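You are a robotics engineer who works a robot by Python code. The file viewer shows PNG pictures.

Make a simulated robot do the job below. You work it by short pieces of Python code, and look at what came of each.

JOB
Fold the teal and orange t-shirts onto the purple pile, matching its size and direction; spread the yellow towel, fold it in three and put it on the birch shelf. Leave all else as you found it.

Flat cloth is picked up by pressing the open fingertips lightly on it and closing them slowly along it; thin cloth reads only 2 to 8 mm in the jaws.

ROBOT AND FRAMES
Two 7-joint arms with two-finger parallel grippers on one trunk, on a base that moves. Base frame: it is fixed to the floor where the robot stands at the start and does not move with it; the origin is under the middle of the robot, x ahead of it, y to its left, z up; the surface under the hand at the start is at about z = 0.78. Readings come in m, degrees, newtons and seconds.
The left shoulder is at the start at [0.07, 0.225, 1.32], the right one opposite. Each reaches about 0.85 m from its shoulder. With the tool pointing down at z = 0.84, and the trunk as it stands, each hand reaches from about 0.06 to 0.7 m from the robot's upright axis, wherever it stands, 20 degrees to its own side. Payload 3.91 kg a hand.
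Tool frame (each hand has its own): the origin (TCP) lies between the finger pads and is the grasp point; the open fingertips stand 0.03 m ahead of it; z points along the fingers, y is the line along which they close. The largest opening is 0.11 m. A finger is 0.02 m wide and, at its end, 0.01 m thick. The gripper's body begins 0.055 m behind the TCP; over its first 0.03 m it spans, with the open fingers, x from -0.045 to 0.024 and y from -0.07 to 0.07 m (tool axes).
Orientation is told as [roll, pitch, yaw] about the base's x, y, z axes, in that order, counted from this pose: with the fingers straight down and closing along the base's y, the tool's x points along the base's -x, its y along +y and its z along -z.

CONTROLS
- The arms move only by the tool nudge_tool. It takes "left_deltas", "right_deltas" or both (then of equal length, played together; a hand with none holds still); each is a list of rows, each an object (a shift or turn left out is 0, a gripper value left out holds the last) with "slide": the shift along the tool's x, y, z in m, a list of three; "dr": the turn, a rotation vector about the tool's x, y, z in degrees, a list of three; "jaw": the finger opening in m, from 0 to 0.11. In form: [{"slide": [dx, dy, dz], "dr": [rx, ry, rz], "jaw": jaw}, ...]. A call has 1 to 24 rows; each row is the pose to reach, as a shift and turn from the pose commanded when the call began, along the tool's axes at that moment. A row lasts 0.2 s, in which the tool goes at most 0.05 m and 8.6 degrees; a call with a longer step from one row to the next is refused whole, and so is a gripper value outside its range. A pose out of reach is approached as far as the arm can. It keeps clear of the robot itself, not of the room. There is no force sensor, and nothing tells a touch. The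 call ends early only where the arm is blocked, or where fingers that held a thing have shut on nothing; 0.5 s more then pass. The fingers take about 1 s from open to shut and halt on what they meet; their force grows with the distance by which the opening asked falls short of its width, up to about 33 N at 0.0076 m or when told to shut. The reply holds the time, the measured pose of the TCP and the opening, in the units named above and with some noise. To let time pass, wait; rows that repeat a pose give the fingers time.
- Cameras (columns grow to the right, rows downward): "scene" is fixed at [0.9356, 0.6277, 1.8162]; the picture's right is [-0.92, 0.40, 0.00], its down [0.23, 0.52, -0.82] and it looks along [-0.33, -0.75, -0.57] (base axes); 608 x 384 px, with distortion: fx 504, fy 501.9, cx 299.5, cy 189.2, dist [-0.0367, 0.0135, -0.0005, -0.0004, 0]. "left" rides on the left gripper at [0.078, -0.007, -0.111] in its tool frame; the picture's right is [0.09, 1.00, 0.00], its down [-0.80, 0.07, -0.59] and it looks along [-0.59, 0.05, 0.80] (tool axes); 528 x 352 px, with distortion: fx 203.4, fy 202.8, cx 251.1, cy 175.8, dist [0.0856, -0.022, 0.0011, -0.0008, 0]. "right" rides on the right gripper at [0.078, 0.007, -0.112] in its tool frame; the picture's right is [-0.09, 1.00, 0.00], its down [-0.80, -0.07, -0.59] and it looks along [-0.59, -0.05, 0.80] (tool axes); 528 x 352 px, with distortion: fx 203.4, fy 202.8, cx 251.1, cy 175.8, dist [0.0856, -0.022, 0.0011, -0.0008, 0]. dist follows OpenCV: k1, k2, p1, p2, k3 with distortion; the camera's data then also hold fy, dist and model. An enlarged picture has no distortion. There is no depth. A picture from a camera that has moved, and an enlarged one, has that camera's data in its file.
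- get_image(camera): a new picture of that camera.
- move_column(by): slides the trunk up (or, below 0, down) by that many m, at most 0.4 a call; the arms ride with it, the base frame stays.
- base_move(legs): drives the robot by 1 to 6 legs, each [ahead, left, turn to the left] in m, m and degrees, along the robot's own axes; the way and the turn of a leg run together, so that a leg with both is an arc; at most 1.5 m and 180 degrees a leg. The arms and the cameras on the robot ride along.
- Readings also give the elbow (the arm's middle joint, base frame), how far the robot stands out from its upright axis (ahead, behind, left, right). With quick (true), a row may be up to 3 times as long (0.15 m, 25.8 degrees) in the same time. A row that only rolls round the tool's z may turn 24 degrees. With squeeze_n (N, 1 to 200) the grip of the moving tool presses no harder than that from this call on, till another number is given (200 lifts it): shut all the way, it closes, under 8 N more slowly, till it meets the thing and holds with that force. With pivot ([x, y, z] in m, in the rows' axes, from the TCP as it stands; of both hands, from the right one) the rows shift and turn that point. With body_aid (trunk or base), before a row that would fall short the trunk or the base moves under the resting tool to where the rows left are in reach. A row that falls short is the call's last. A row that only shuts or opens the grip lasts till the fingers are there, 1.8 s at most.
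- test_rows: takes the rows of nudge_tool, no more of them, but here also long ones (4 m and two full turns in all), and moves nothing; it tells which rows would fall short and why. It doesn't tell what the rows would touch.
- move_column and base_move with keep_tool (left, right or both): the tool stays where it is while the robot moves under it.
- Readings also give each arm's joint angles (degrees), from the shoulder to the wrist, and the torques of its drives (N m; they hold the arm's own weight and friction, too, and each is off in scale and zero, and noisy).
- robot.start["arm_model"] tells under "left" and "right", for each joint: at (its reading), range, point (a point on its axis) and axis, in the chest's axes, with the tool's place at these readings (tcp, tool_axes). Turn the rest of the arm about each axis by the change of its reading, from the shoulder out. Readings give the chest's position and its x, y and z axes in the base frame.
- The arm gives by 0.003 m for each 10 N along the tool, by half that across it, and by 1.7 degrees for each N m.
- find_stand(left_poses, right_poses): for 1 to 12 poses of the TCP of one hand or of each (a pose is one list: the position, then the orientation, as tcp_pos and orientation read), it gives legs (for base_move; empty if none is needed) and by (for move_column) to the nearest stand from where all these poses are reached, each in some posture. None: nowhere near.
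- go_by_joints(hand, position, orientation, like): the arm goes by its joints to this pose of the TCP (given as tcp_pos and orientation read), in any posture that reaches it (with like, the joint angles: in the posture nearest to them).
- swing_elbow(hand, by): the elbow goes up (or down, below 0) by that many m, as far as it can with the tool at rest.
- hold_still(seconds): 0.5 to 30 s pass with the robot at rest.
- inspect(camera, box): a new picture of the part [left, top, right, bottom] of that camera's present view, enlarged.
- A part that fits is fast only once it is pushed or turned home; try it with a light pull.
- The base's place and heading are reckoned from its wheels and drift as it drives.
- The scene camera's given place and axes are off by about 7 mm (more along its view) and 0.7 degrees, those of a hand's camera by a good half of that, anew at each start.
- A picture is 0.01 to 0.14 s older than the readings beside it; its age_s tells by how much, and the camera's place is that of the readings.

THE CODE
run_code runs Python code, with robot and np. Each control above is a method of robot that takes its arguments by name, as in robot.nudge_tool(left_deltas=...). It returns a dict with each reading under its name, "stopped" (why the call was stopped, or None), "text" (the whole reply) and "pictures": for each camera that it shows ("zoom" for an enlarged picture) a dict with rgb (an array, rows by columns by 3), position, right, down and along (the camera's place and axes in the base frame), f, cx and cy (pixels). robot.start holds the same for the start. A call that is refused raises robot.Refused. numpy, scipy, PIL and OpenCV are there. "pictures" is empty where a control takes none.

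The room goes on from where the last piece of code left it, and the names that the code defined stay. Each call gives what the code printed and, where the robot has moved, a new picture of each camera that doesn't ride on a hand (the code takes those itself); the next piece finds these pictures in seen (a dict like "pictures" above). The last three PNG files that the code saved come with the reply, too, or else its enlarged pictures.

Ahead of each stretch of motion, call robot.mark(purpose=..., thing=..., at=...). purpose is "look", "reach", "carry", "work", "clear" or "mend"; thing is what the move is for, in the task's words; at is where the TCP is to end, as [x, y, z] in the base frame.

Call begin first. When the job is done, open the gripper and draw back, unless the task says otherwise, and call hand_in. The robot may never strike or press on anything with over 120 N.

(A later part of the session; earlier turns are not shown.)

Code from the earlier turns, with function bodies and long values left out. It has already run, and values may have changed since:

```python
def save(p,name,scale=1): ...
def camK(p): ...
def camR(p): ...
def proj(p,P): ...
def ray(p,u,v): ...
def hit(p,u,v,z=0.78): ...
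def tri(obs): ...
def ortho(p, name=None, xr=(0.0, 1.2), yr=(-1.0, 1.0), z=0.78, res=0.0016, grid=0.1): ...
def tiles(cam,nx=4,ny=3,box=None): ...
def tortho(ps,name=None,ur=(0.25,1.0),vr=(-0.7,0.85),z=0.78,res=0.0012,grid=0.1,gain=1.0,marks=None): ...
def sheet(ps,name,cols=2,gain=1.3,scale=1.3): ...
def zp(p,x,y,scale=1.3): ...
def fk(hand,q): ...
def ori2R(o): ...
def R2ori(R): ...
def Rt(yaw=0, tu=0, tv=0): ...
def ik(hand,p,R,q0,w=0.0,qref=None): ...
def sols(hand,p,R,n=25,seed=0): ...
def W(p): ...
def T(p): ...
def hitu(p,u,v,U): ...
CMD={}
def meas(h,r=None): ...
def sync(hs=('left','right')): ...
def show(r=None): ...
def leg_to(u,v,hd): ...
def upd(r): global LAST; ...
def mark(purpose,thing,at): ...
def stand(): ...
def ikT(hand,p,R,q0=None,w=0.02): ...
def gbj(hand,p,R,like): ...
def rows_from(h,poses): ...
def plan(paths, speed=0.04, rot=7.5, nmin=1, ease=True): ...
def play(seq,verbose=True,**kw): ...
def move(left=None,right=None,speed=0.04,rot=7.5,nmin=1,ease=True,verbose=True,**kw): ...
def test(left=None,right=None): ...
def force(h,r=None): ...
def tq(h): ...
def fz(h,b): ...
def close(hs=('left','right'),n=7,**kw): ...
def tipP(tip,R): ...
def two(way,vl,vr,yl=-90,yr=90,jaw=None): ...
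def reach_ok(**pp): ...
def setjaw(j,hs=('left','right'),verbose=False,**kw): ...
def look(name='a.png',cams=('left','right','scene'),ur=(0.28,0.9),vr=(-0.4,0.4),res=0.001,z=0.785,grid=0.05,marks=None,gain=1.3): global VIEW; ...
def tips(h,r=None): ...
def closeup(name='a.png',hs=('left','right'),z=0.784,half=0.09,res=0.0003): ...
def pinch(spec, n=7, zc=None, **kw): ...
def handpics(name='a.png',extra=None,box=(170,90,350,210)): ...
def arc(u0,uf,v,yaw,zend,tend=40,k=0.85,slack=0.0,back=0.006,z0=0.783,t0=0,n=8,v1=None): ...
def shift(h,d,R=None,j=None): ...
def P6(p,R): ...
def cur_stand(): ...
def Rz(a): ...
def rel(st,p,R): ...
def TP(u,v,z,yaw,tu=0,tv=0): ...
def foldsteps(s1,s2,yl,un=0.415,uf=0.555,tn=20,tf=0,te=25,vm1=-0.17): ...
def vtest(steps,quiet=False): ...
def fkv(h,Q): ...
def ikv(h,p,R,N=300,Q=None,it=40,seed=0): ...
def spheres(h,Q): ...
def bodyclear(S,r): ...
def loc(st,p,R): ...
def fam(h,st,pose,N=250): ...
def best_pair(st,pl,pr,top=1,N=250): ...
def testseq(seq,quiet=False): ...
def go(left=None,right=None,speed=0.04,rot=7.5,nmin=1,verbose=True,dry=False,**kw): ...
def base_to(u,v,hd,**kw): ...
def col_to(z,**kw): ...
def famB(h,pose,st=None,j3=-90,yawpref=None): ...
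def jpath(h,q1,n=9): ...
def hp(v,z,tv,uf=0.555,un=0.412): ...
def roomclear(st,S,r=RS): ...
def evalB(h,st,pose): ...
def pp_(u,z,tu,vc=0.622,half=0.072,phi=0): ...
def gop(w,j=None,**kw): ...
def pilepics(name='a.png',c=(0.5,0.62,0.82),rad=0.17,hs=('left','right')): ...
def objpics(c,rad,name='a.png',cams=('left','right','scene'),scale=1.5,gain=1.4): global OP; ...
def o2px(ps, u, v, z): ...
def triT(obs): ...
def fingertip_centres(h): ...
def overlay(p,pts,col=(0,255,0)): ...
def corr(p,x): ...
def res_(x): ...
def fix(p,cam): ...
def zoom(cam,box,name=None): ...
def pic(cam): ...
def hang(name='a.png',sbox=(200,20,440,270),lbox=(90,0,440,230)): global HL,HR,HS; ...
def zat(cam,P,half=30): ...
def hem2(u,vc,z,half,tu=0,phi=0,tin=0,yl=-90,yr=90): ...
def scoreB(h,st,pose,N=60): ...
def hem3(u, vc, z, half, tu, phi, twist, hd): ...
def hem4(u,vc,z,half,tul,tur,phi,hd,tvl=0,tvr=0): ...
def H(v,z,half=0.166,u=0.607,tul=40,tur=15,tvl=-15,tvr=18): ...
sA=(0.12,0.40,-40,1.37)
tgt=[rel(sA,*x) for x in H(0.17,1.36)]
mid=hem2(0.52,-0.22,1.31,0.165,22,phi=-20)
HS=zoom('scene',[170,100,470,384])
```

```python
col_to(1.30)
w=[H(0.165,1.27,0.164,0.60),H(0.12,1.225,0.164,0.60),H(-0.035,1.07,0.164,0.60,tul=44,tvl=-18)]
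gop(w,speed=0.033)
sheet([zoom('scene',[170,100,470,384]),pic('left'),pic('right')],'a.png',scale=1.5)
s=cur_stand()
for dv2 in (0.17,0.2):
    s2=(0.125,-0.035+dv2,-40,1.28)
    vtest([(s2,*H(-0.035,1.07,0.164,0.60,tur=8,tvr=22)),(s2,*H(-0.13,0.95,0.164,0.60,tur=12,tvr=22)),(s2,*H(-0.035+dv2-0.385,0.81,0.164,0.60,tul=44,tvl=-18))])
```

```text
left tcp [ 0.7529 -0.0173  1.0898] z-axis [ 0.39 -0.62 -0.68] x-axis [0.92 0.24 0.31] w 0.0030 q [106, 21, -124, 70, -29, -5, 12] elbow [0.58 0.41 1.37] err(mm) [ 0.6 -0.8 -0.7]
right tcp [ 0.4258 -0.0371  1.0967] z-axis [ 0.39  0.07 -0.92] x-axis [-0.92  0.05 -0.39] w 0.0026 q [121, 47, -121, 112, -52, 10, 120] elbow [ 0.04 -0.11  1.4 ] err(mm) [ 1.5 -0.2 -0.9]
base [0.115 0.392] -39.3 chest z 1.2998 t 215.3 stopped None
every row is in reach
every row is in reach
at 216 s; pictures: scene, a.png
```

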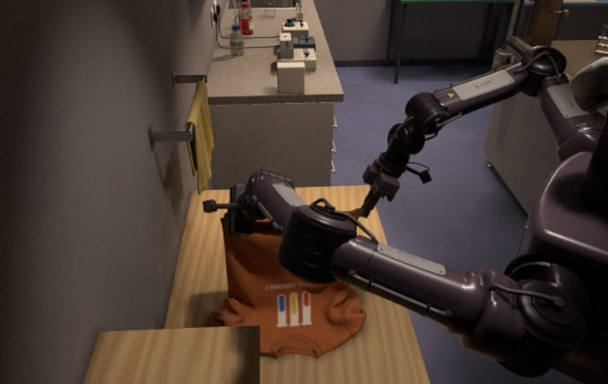

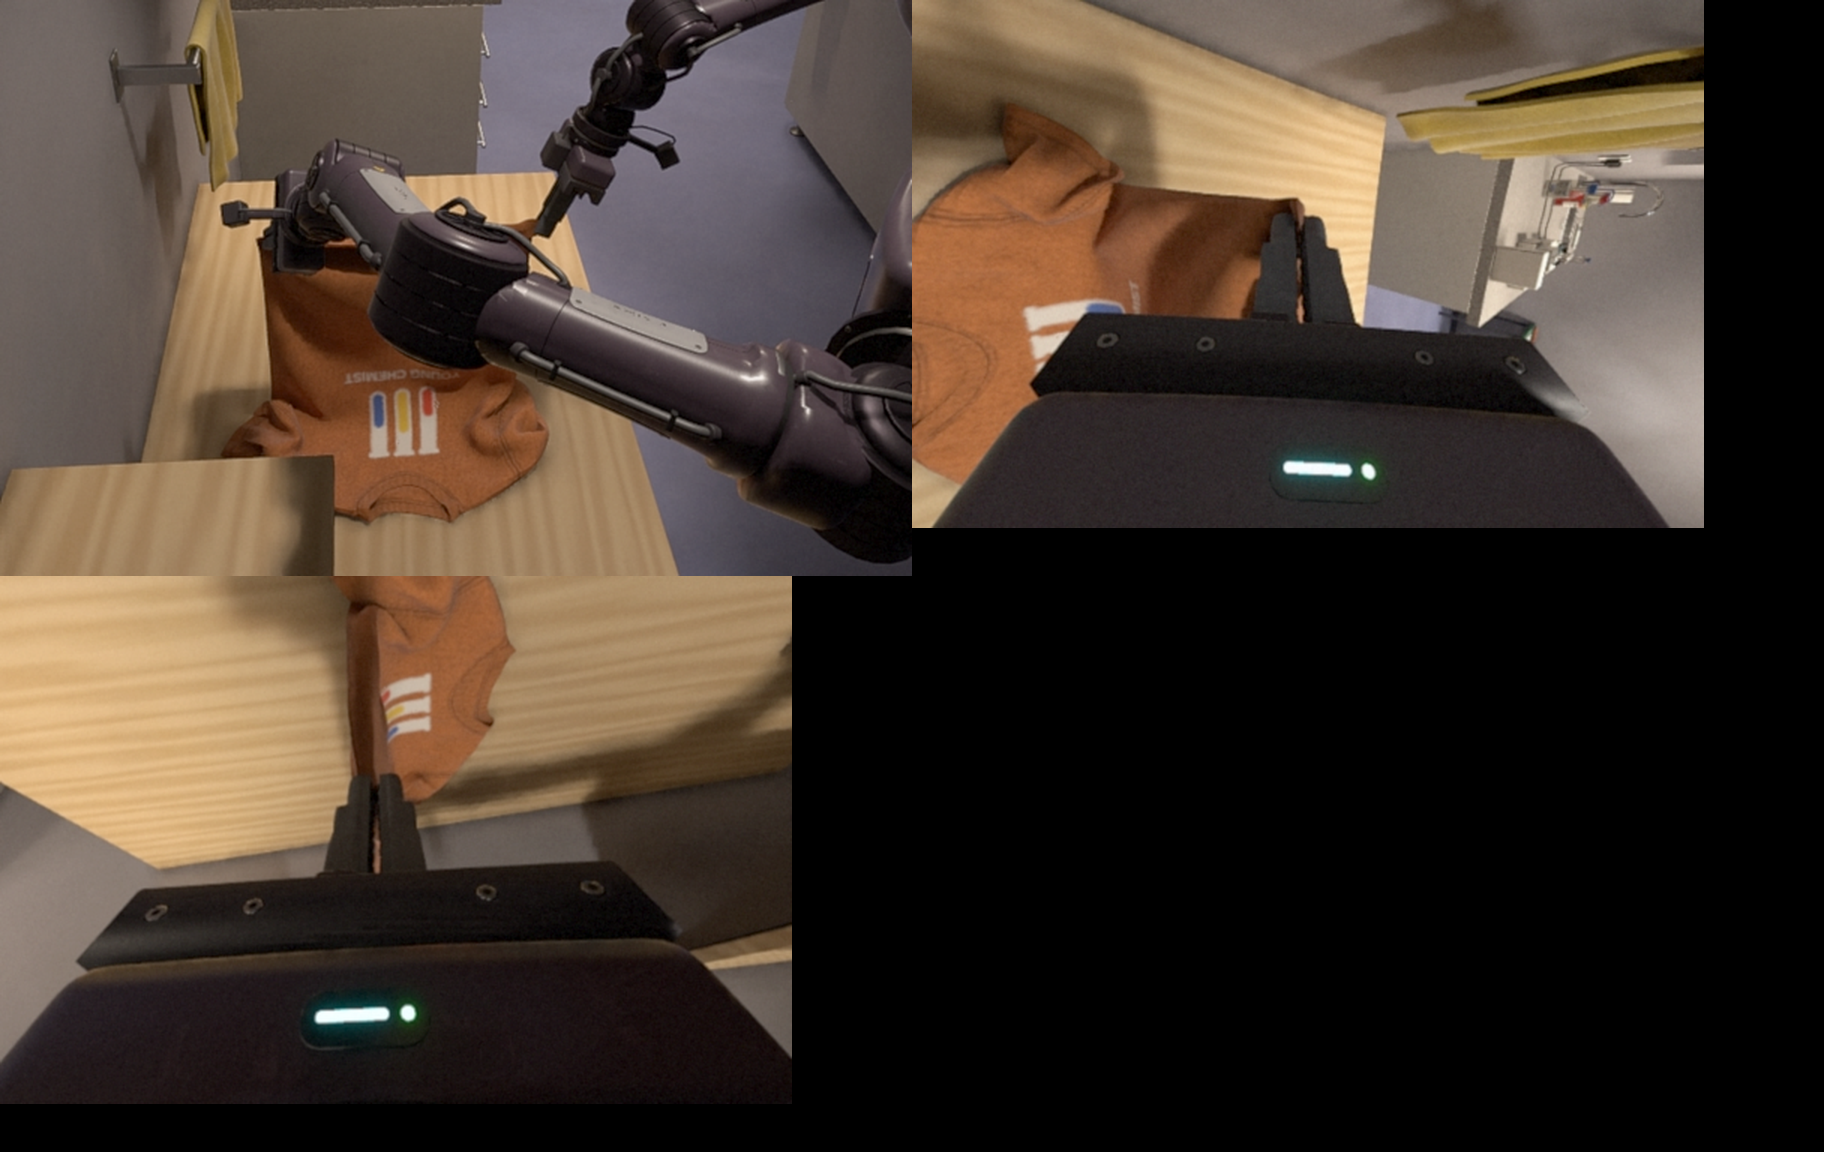

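```python
base_to(0.125,0.135,-40,keep_tool='both'); show()
w=[H(-0.14,0.985,0.164,0.60,tul=44,tvl=-18,tur=12,tvr=22),H(-0.245,0.86,0.164,0.60,tul=46,tvl=-20,tur=15,tvr=18)]
gop(w,speed=0.033)
s=cur_stand(); base_to(s[0],s[1]-0.085,s[2]); show()
look(ur=(0.28,0.95),vr=(-0.45,0.3),cams=('scene',),z=0.785,res=0.0008)
```

```text
left tcp [ 0.7545 -0.017   1.0902] z-axis [ 0.39 -0.61 -0.69] x-axis [0.92 0.24 0.31] w 0.0030 q [125, 73, -135, 113, -31, -11, -9] elbow [0.57 0.41 1.35] err(mm) [0. 0. 0.]
right tcp [ 0.4266 -0.0402  1.0976] z-axis [ 0.39  0.07 -0.92] x-axis [-0.92  0.05 -0.39] w 0.0026 q [120, 14, -104, 128, -57, -3, 168] elbow [ 0.2  -0.3   1.44] err(mm) [0. 0. 0.]
base [0.122 0.129] -40.0 chest z 1.2999 t 221.7 stopped None
left tcp [ 0.7516 -0.2262  0.8797] z-axis [ 0.4  -0.64 -0.65] x-axis [0.92 0.27 0.3 ] w 0.0030 q [78, 26, -120, 64, -7, -15, -3] elbow [0.6  0.17 1.23] err(mm) [-0.5 -0.6  0.1]
right tcp [ 0.4241 -0.2477  0.8868] z-axis [ 0.39  0.07 -0.92] x-axis [-0.92  0.05 -0.39] w 0.0026 q [92, 38, -126, 106, -33, -14, 113] elbow [ 0.11 -0.38  1.29] err(mm) [-0.2 -0.8 -0.8]
base [0.122 0.129] -40.0 chest z 1.2985 t 225.1 stopped None
left tcp [ 0.7515 -0.3135  0.8798] z-axis [ 0.4  -0.64 -0.65] x-axis [0.92 0.27 0.3 ] w 0.0030 q [78, 26, -120, 65, -7, -16, -3] elbow [0.6  0.09 1.23] err(mm) [0. 0. 0.]
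right tcp [ 0.4242 -0.3351  0.8866] z-axis [ 0.39  0.07 -0.92] x-axis [-0.92  0.05 -0.39] w 0.0026 q [92, 38, -126, 106, -33, -14, 113] elbow [ 0.11 -0.47  1.29] err(mm) [0. 0. 0.]
base [0.123 0.042] -39.7 chest z 1.2985 t 226.9 stopped None
at 227 s; pictures: scene, a.png
```

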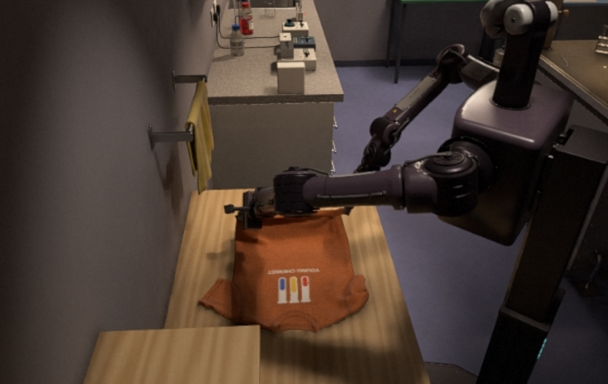

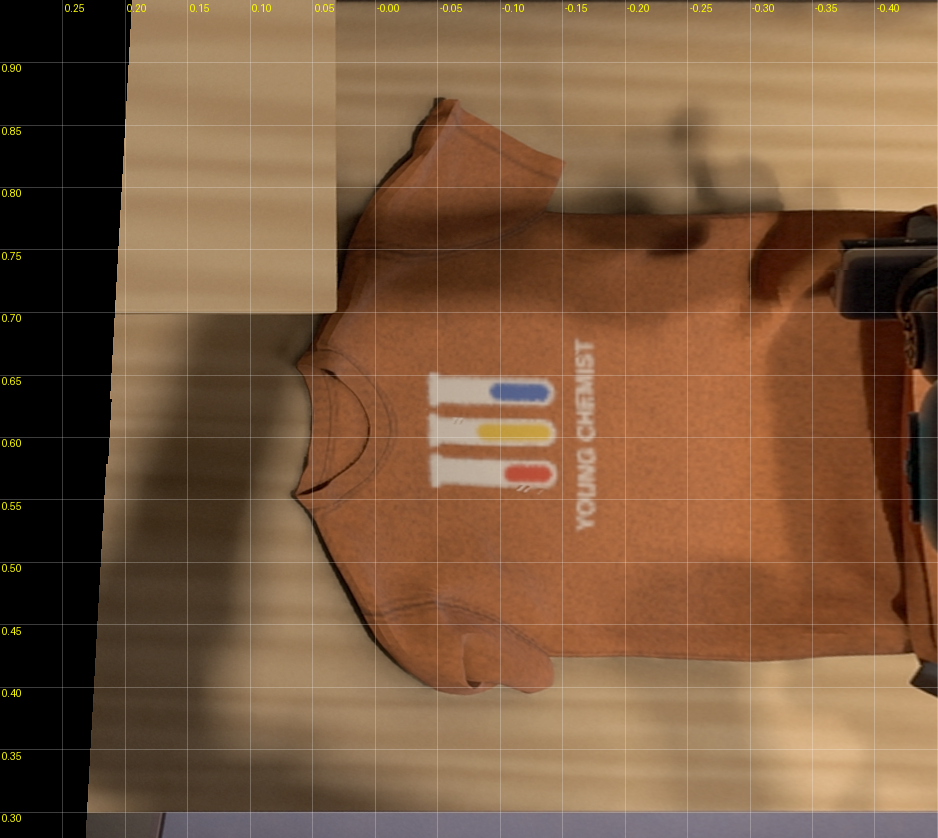

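```python
w=[H(-0.395,0.802,0.164,0.60,tul=45,tvl=-19,tur=15,tvr=10)]
if not gop(w,dry=True):
    s=cur_stand(); base_to(s[0],s[1]-0.05,s[2])
gop(w,speed=0.025)
mark('clear','orange t-shirt',[0.72,-0.33,0.95])
go(left=[shift('left',[0,0,0.006],None,0.025)],right=[shift('right',[0,0,0.002],None,0.025)],nmin=3,verbose=False)
go(left=[shift('left',[-0.006,0.008,0.035],None,0.03),(TP(0.70,-0.25,0.92,-140,15,-20)+(0.045,))],right=[shift('right',[-0.012,-0.002,0.035],None,0.03),(TP(0.43,-0.37,0.92,20,12,5)+(0.045,))])
look(ur=(0.28,0.95),vr=(-0.52,0.15),cams=('scene','left','right'),z=0.785,res=0.0009)
```

```text
left tcp [ 0.7523 -0.3762  0.8228] z-axis [ 0.39 -0.63 -0.67] x-axis [0.92 0.25 0.3 ] w 0.0030 q [65, 4, -119, 27, -7, -3, -4] elbow [ 0.53 -0.    1.16] err(mm) [ 0.1 -0.1  0.7]
right tcp [ 0.4271 -0.3929  0.831 ] z-axis [ 0.3  -0.04 -0.95] x-axis [-0.95  0.01 -0.31] w 0.0026 q [84, 34, -125, 92, -35, -13, 106] elbow [ 0.13 -0.46  1.26] err(mm) [0.2 1.  0.5]
base [0.123 0.043] -39.6 chest z 1.2986 t 229.5 stopped None
left tcp [ 0.6918 -0.2401  0.9468] z-axis [ 0.26 -0.33 -0.91] x-axis [ 0.74  0.67 -0.04] w 0.0437 q [84, 35, -102, 84, -53, -17, 37] elbow [0.62 0.13 1.27] err(mm) [-0.4  0.  -0.4]
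right tcp [ 0.4238 -0.3713  0.9497] z-axis [ 0.21  0.08 -0.97] x-axis [-0.92 -0.32 -0.23] w 0.0448 q [101, 37, -122, 102, -51, 2, 95] elbow [ 0.12 -0.46  1.33] err(mm) [0.  1.3 0.5]
base [0.123 0.043] -39.6 chest z 1.2984 t 233.6 stopped None
at 234 s; pictures: scene, a.png
```

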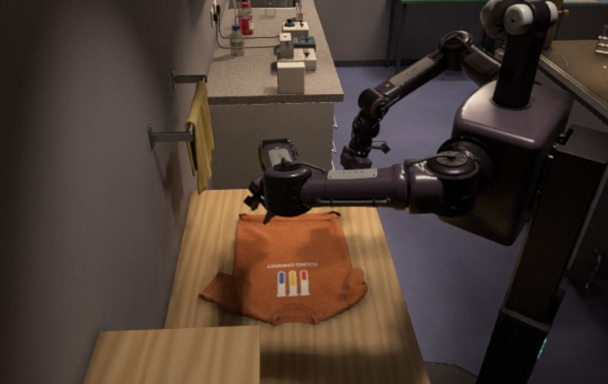

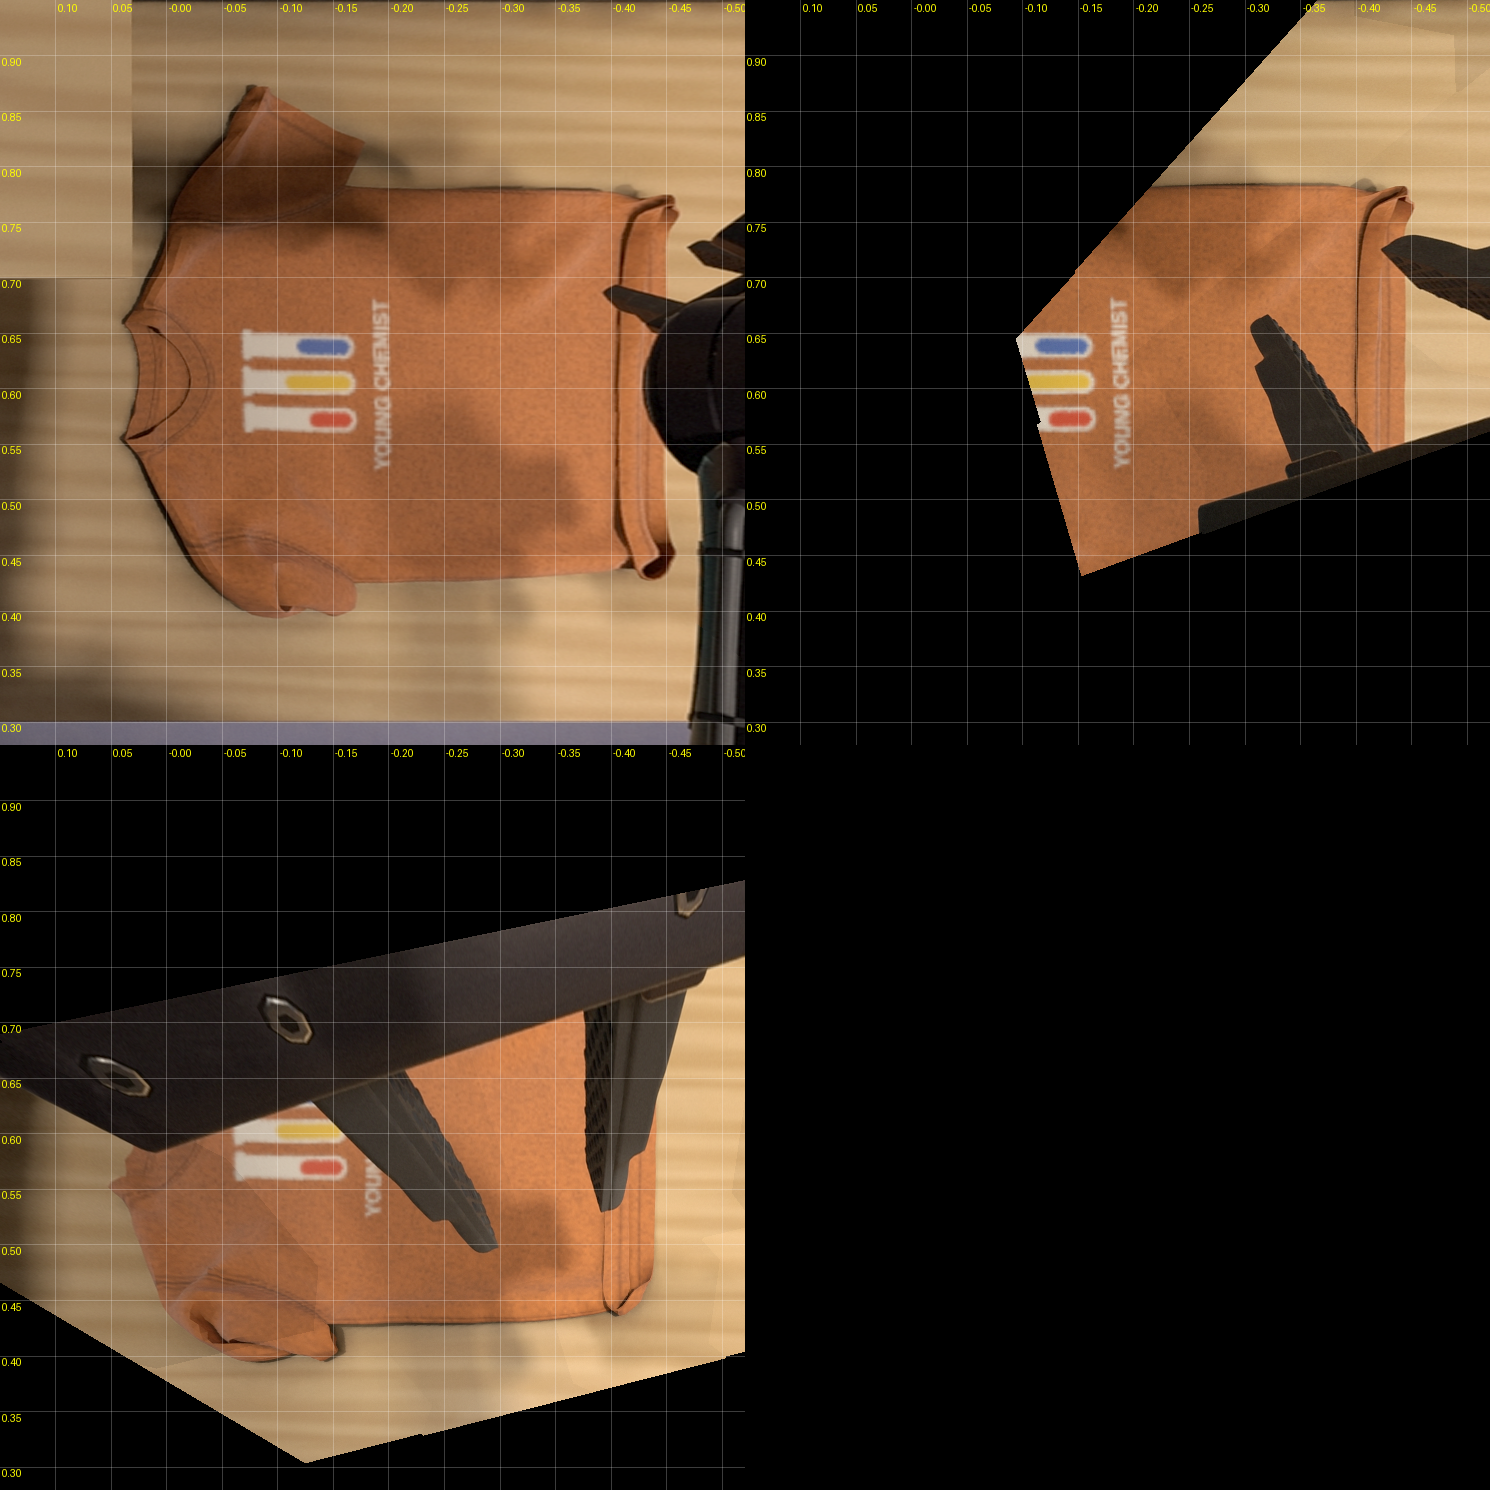

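```python
C1=zat('scene',[0.43,-0.09,0.79],22); C2=zat('right',[0.43,-0.08,0.79],22); C3=zat('right',[0.48,-0.42,0.79],36); C4=zat('left',[0.74,-0.42,0.79],30); C5=zat('scene',[0.46,-0.42,0.79],14); C6=zat('scene',[0.82,-0.08,0.79],22)
sheet([C1,C2,C3,C4,C5,C6],'a.png',scale=1.3,gain=1.3)
```

```text
at 234 s; pictures: a.png
```

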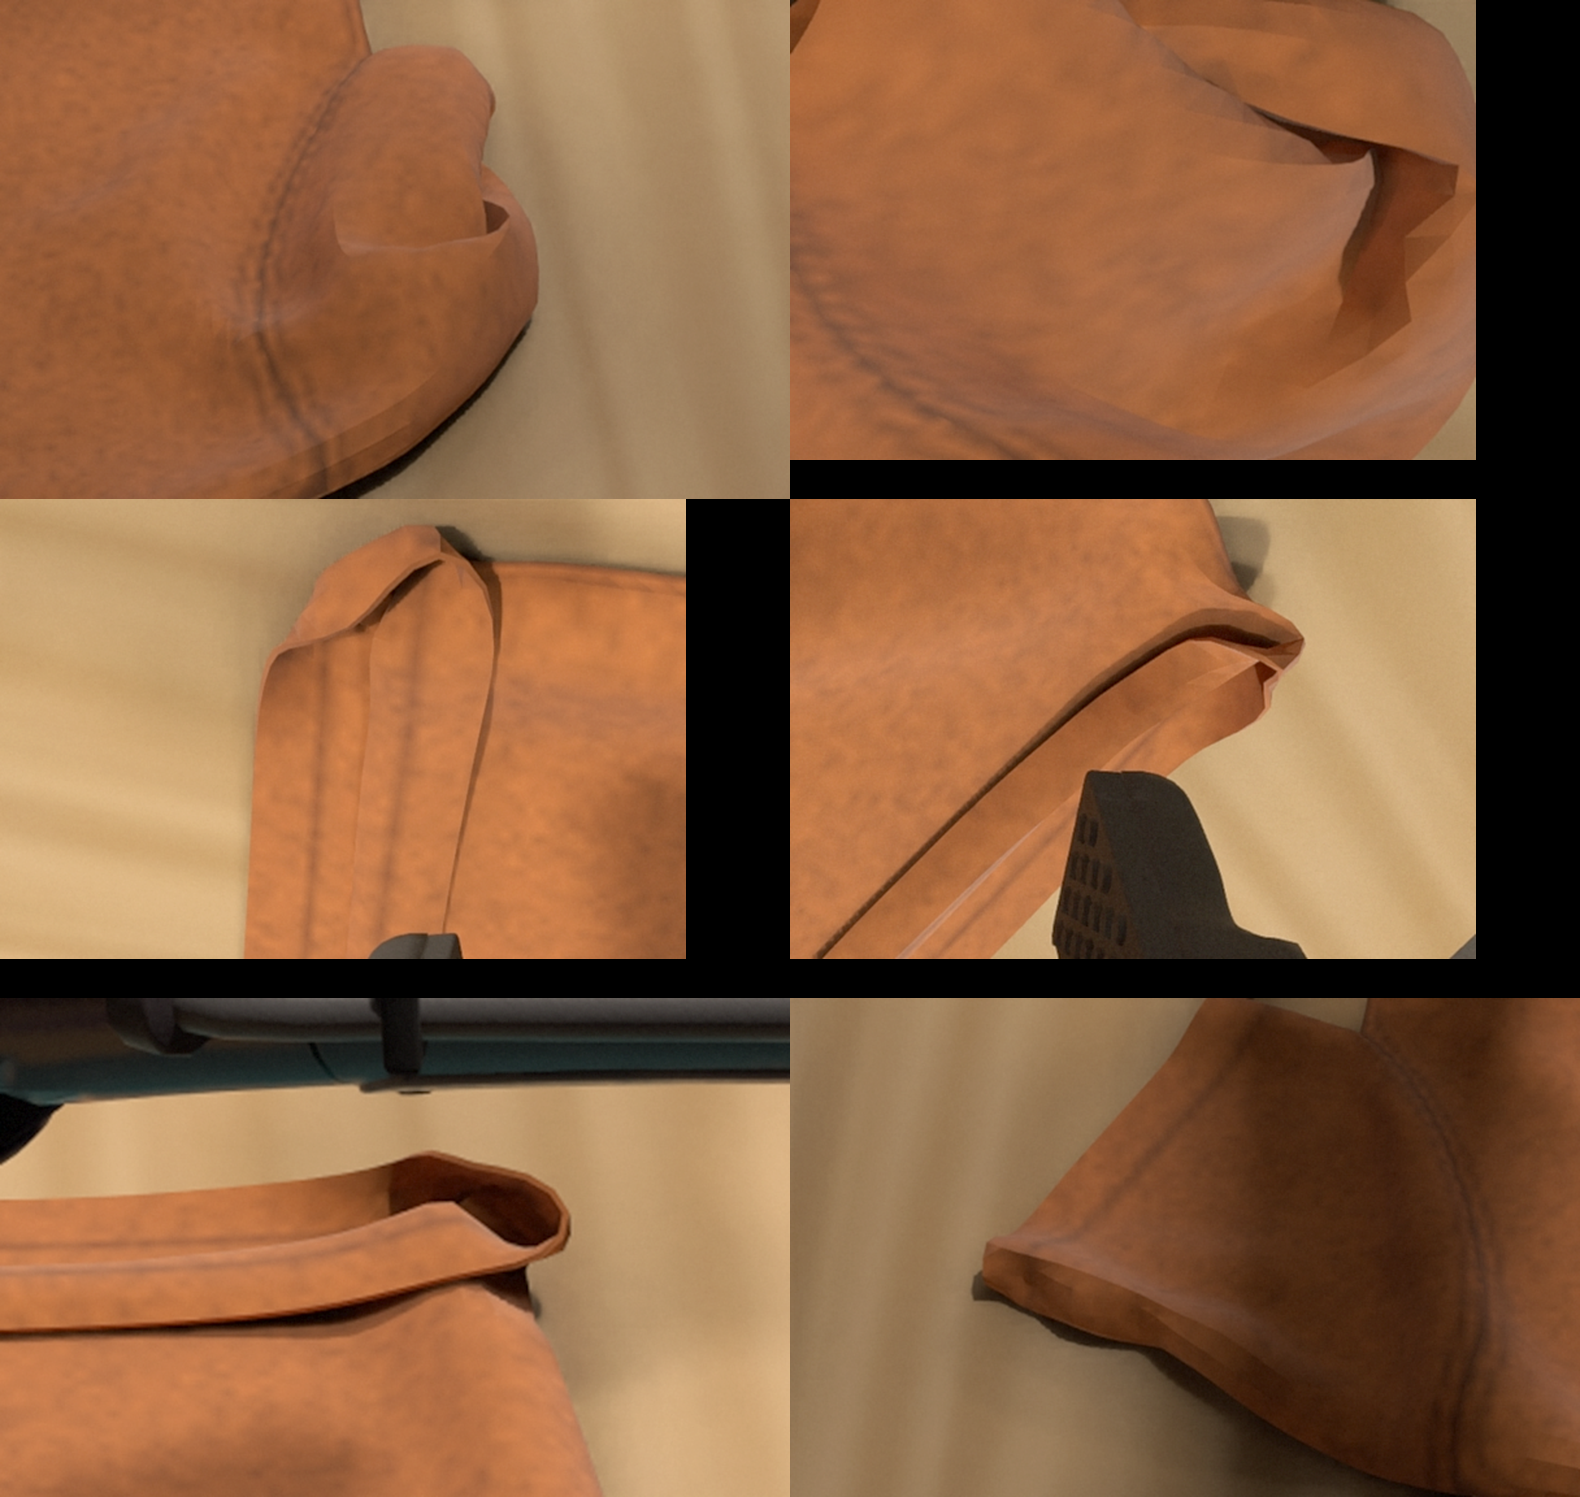

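```python
mark('reach','orange t-shirt',[0.60,-0.385,0.815])
base_to(0.10,-0.21,0); show()
go(left=[TP(0.70,-0.03,0.88,-92,3,-3)+(0.045,),TP(0.701,-0.012,0.83,-90,0,0)+(0.045,)],right=[TP(0.60,-0.36,0.86,85,0,3)+(0.11,),TP(0.605,-0.372,0.80,90,0,4)+(0.11,)])
closeup('b.png',z=0.785,half=0.10,res=0.0003)
```

```text
left tcp [ 0.7174 -0.0728  0.9472] z-axis [ 0.41 -0.09 -0.91] x-axis [ 0.15  0.99 -0.04] w 0.0437 q [84, 35, -102, 84, -53, -18, 37] elbow [0.43 0.16 1.27] err(mm) [0. 0. 0.]
right tcp [ 0.5942 -0.3445  0.9496] z-axis [ 0.11  0.2  -0.97] x-axis [-0.51 -0.83 -0.23] w 0.0448 q [101, 37, -122, 102, -51, 2, 95] elbow [ 0.42 -0.61  1.33] err(mm) [0. 0. 0.]
base [ 0.103 -0.218] 0.1 chest z 1.2984 t 236.0 stopped None
left tcp [ 0.7015 -0.0129  0.8599] z-axis [ 0.  0. -1.] x-axis [0. 1. 0.] w 0.0437 q [78, 20, -105, 48, -68, 4, 30] elbow [0.45 0.09 1.23] err(mm) [ 0.5 -0.9 -0.1]
right tcp [ 0.6054 -0.3745  0.8298] z-axis [ 0.    0.07 -1.  ] x-axis [-0.   -1.   -0.07] w 0.1095 q [87, 26, -126, 80, -48, 5, 56] elbow [ 0.44 -0.56  1.27] err(mm) [ 0.4 -0.4 -0.1]
base [ 0.103 -0.218] 0.1 chest z 1.2984 t 238.0 stopped None
at 238 s; pictures: scene, b.png
```

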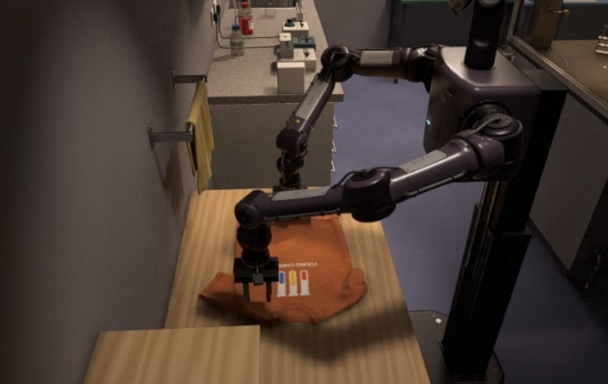

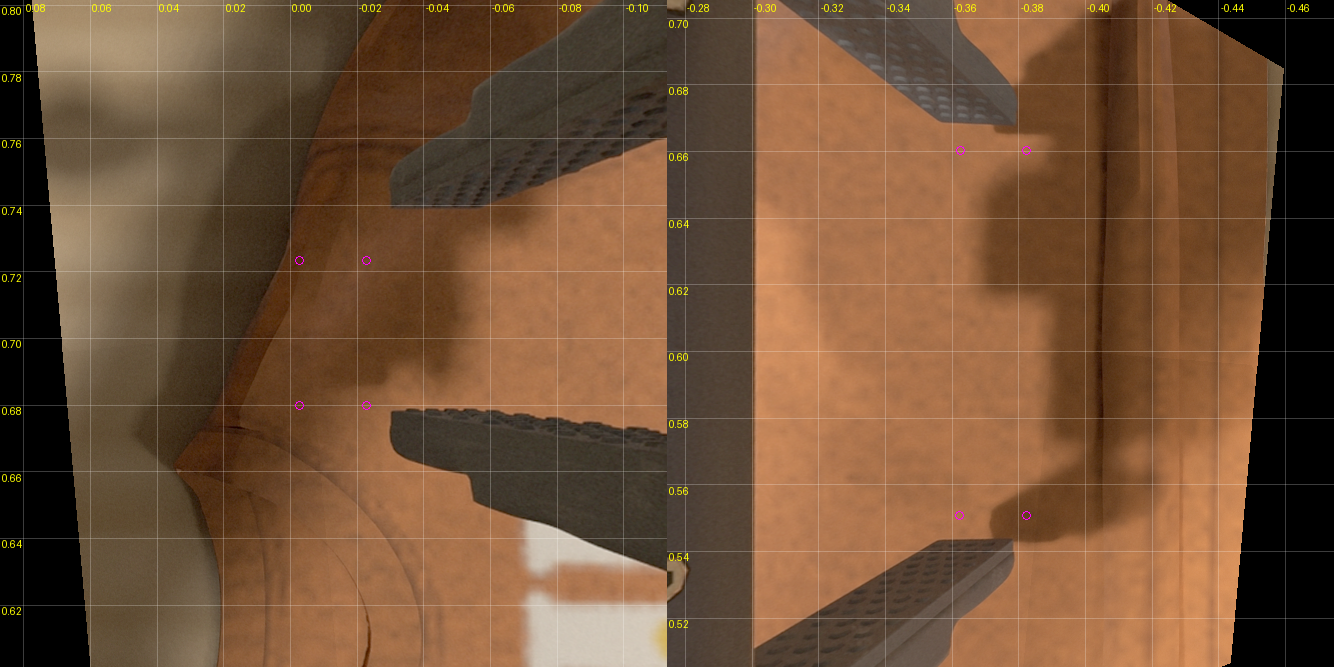

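```python
mark('work','orange t-shirt',[0.605,-0.465,0.815])
go(left=[TP(0.701,-0.014,0.779,-90,0,0)],right=[TP(0.605,-0.382,0.7842,90,0,4)],speed=0.015)
go(right=[TP(0.605,-0.46,0.7842,90,0,4),TP(0.625,-0.475,0.82,90,0,2)+(0.09,),TP(0.685,-0.445,0.835,90,0,0)+(0.045,)],speed=0.018)
look(ur=(0.38,0.85),vr=(-0.52,-0.25),cams=('scene','right'),z=0.785,res=0.0005)
```

```text
left tcp [ 0.7025 -0.0152  0.8118] z-axis [ 0.  0. -1.] x-axis [0. 1. 0.] w 0.0440 q [72, 14, -107, 36, -63, 6, 26] elbow [0.45 0.06 1.2 ] err(mm) [ 1.5 -1.2  2.8]
right tcp [ 0.6052 -0.3849  0.8141] z-axis [ 0.    0.07 -1.  ] x-axis [-0.   -1.   -0.07] w 0.1095 q [85, 26, -127, 78, -47, 5, 55] elbow [ 0.44 -0.56  1.26] err(mm) [ 0.2 -0.8 -0. ]
base [ 0.103 -0.218] 0.1 chest z 1.2985 t 239.5 stopped None
left tcp [ 0.7026 -0.0152  0.8118] z-axis [ 0.  0. -1.] x-axis [0. 1. 0.] w 0.0440 q [72, 14, -107, 36, -63, 6, 26] elbow [0.45 0.06 1.2 ] err(mm) [ 1.6 -1.2  2.8]
right tcp [ 0.6855 -0.4457  0.8644] z-axis [ 0.  0. -1.] x-axis [ 0. -1. -0.] w 0.0451 q [88, 24, -125, 60, -57, 14, 42] elbow [ 0.45 -0.55  1.27] err(mm) [ 0.5 -0.7 -0.6]
base [ 0.103 -0.218] 0.1 chest z 1.2979 t 242.3 stopped None
at 242 s; pictures: scene, a.png
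```

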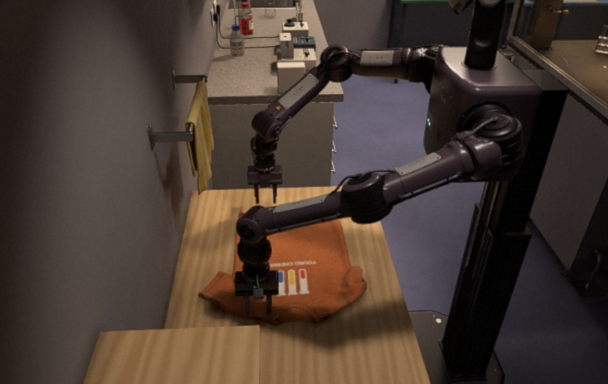

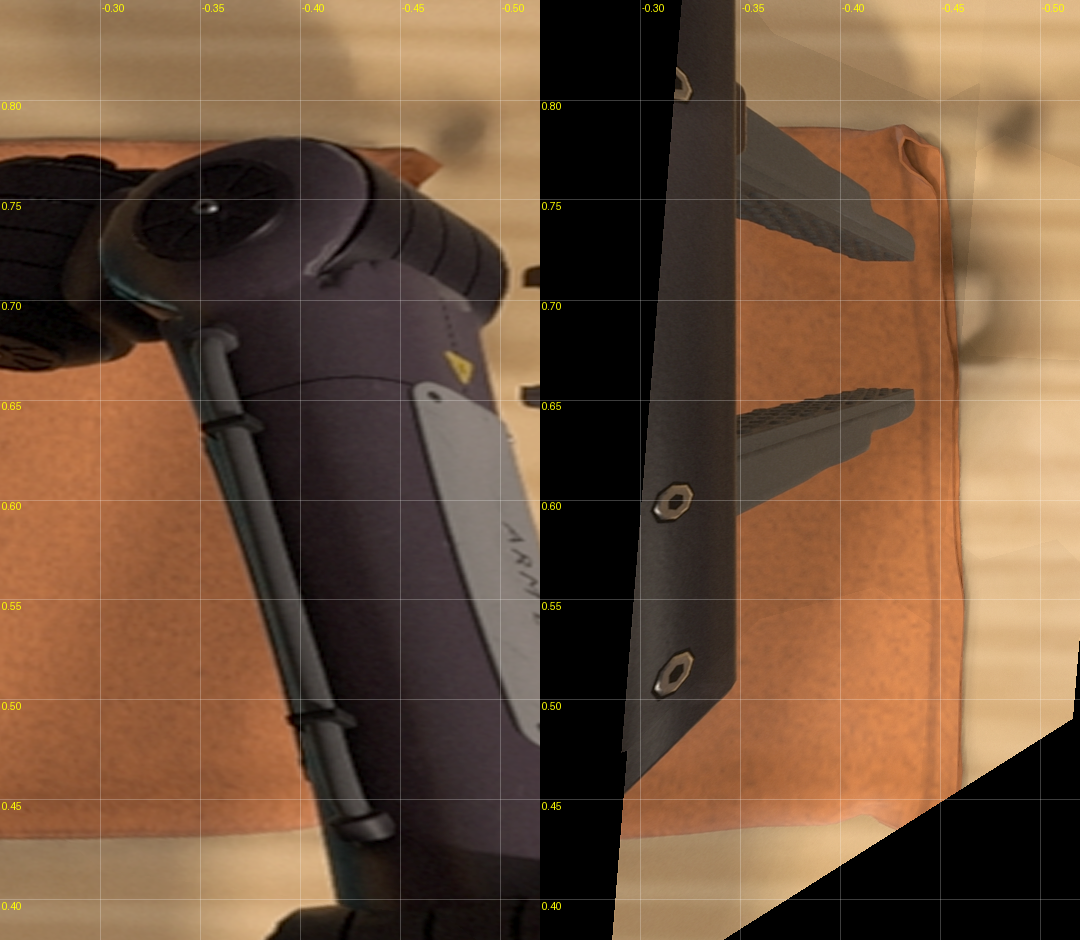

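```python
mark('reach','orange t-shirt',[0.704,-0.44,0.81])
go(right=[TP(0.704,-0.439,0.80,90,0,0),TP(0.704,-0.439,0.7785,90,0,0)],speed=0.02,verbose=False)
seq={h:[(CMD[h][0]+np.array([0,0.0004*(i%2),0]),CMD[h][1],max(0,0.045*(1-(i+1)/4))) for i in range(4)] for h in ('left','right')}
play(seq)
handpics()
```

```text
left tcp [ 0.7026 -0.015   0.812 ] z-axis [ 0.   -0.01 -1.  ] x-axis [ 0.01  1.   -0.01] w 0.0037 q [72, 14, -107, 36, -63, 7, 26] elbow [0.45 0.06 1.2 ] err(mm) [ 1.6 -1.4  3. ]
right tcp [ 0.706  -0.4393  0.8123] z-axis [-0.  0. -1.] x-axis [ 0.01 -1.   -0.  ] w 0.0037 q [78, 13, -127, 40, -53, 21, 37] elbow [ 0.46 -0.5   1.23] err(mm) [ 2.  -0.7  3.8]
base [ 0.103 -0.218] 0.1 chest z 1.2979 t 246.4 stopped None
at 246 s; pictures: scene, a.png
```

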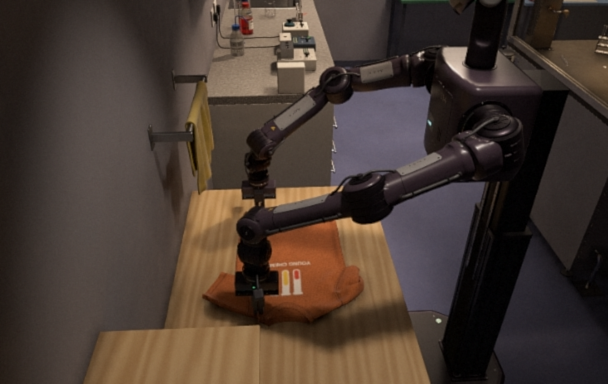

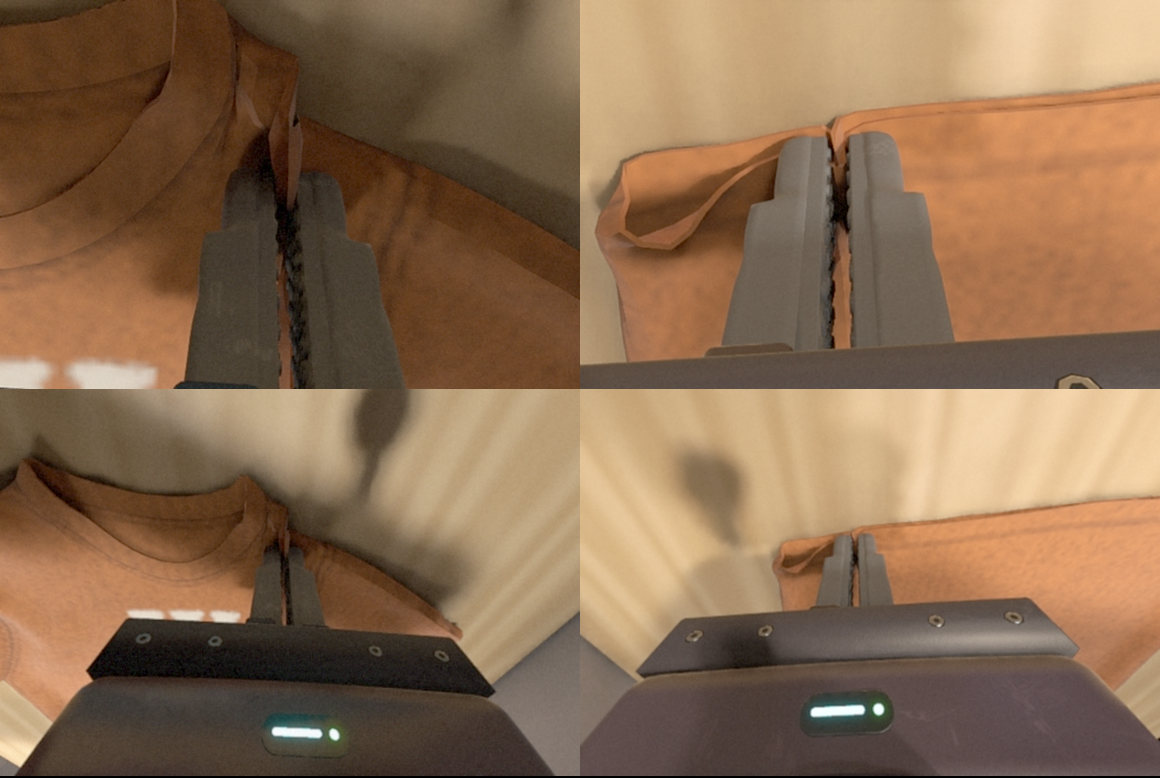

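```python
way=[(0.70,0.003,0.84,4),(0.70,0.01,0.95,15),(0.73,0.02,1.09,28),(0.785,0.025,1.20,38)]
pp=two(way,-0.012,-0.441)
mark('work','orange t-shirt',[0.77,0.01,1.22])
go(**pp,speed=0.035)
sheet([zoom('scene',[160,100,360,340]),zoom('left',[70,30,330,200]),zoom('right',[170,30,430,200])],'a.png',scale=1.4,gain=1.5)
```

```text
left tcp [0.7667 0.0121 1.2241] z-axis [ 0.62 -0.   -0.79] x-axis [0. 1. 0.] w 0.0037 q [108, 44, -90, 85, -74, -13, 40] elbow [0.39 0.2  1.37] err(mm) [ 0.2 -0.9  0.5]
right tcp [ 0.7663 -0.4161  1.2235] z-axis [ 0.62 -0.   -0.79] x-axis [ 0.   -1.    0.01] w 0.0033 q [119, 38, -107, 86, -67, -6, 48] elbow [ 0.39 -0.61  1.42] err(mm) [-0.2 -0.1 -0.1]
base [ 0.103 -0.218] 0.1 chest z 1.2987 t 249.8 stopped None
at 250 s; pictures: scene, a.png
```

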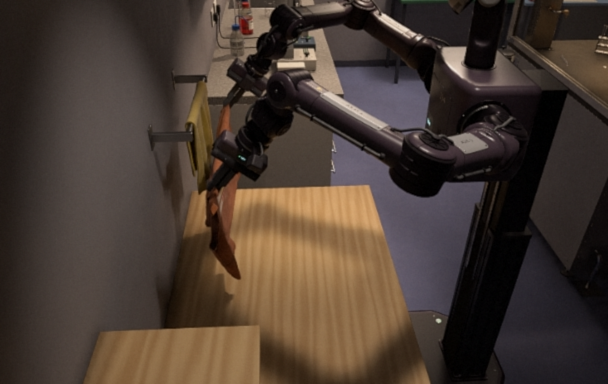

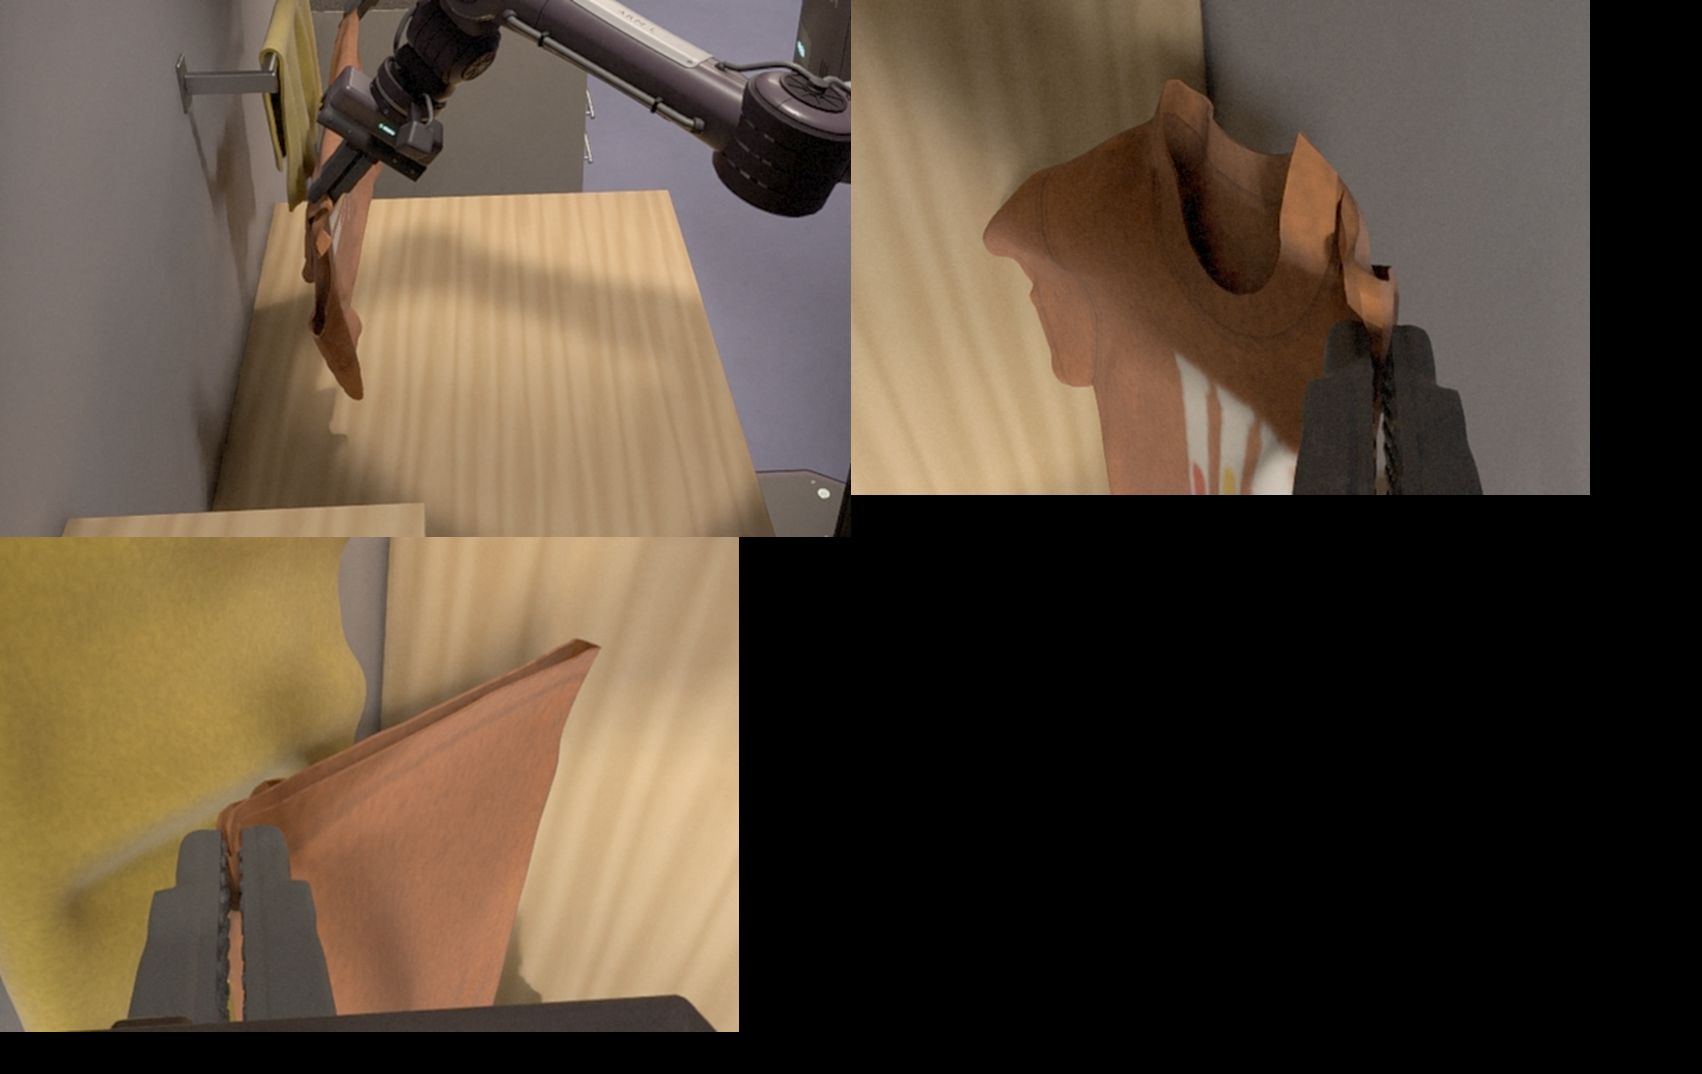

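```python
Z1=zoom('scene',[160,100,360,340]); Z2=zoom('left',[70,30,330,200])
X,e=triT([(Z1,358/1.4,398/1.4),(Z2,134/1.4,238/1.4)]); print(X,e)
zc=1.20-(X[2]-0.783)
way=[(0.80,0.025,zc+0.005,38),(0.755,0.025,zc-0.022,38),(0.67,0.025,zc-0.095,37),(0.57,0.025,zc-0.19,36),(0.47,0.025,0.865,35),(0.42,0.025,0.818,35),(0.40,0.025,0.801,35)]
print(way)
pp=two(way,-0.012,-0.441)
if go(**pp,dry=True):
    mark('work','orange t-shirt',[0.385,0.01,0.83])
    go(**pp,speed=0.033)
look(ur=(0.28,0.85),vr=(-0.5,0.12),cams=('scene',),z=0.785,res=0.0006)
```

```text
[ 0.7633 -0.0689  0.8593] [0.0151 0.0151]
[(0.8, 0.025, np.float64(1.1286999999999998), 38), (0.755, 0.025, np.float64(1.1017), 38), (0.67, 0.025, np.float64(1.0287), 37), (0.57, 0.025, np.float64(0.9337), 36), (0.47, 0.025, 0.865, 35), (0.42, 0.025, 0.818, 35), (0.4, 0.025, 0.801, 35)]
left tcp [0.3832 0.0128 0.8255] z-axis [ 0.57  0.   -0.82] x-axis [0. 1. 0.] w 0.0037 q [39, 69, -123, 126, 44, -51, -24] elbow [0.24 0.28 1.2 ] err(mm) [ 0.4 -0.2 -0.1]
right tcp [ 0.3835 -0.4162  0.8257] z-axis [ 0.58 -0.   -0.82] x-axis [-0. -1.  0.] w 0.0033 q [52, 57, -138, 125, 52, -59, -21] elbow [ 0.3  -0.69  1.18] err(mm) [ 0.7 -0.2  0.1]
base [ 0.103 -0.218] 0.1 chest z 1.2982 t 257.0 stopped None
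at 257 s; pictures: scene, a.png
```

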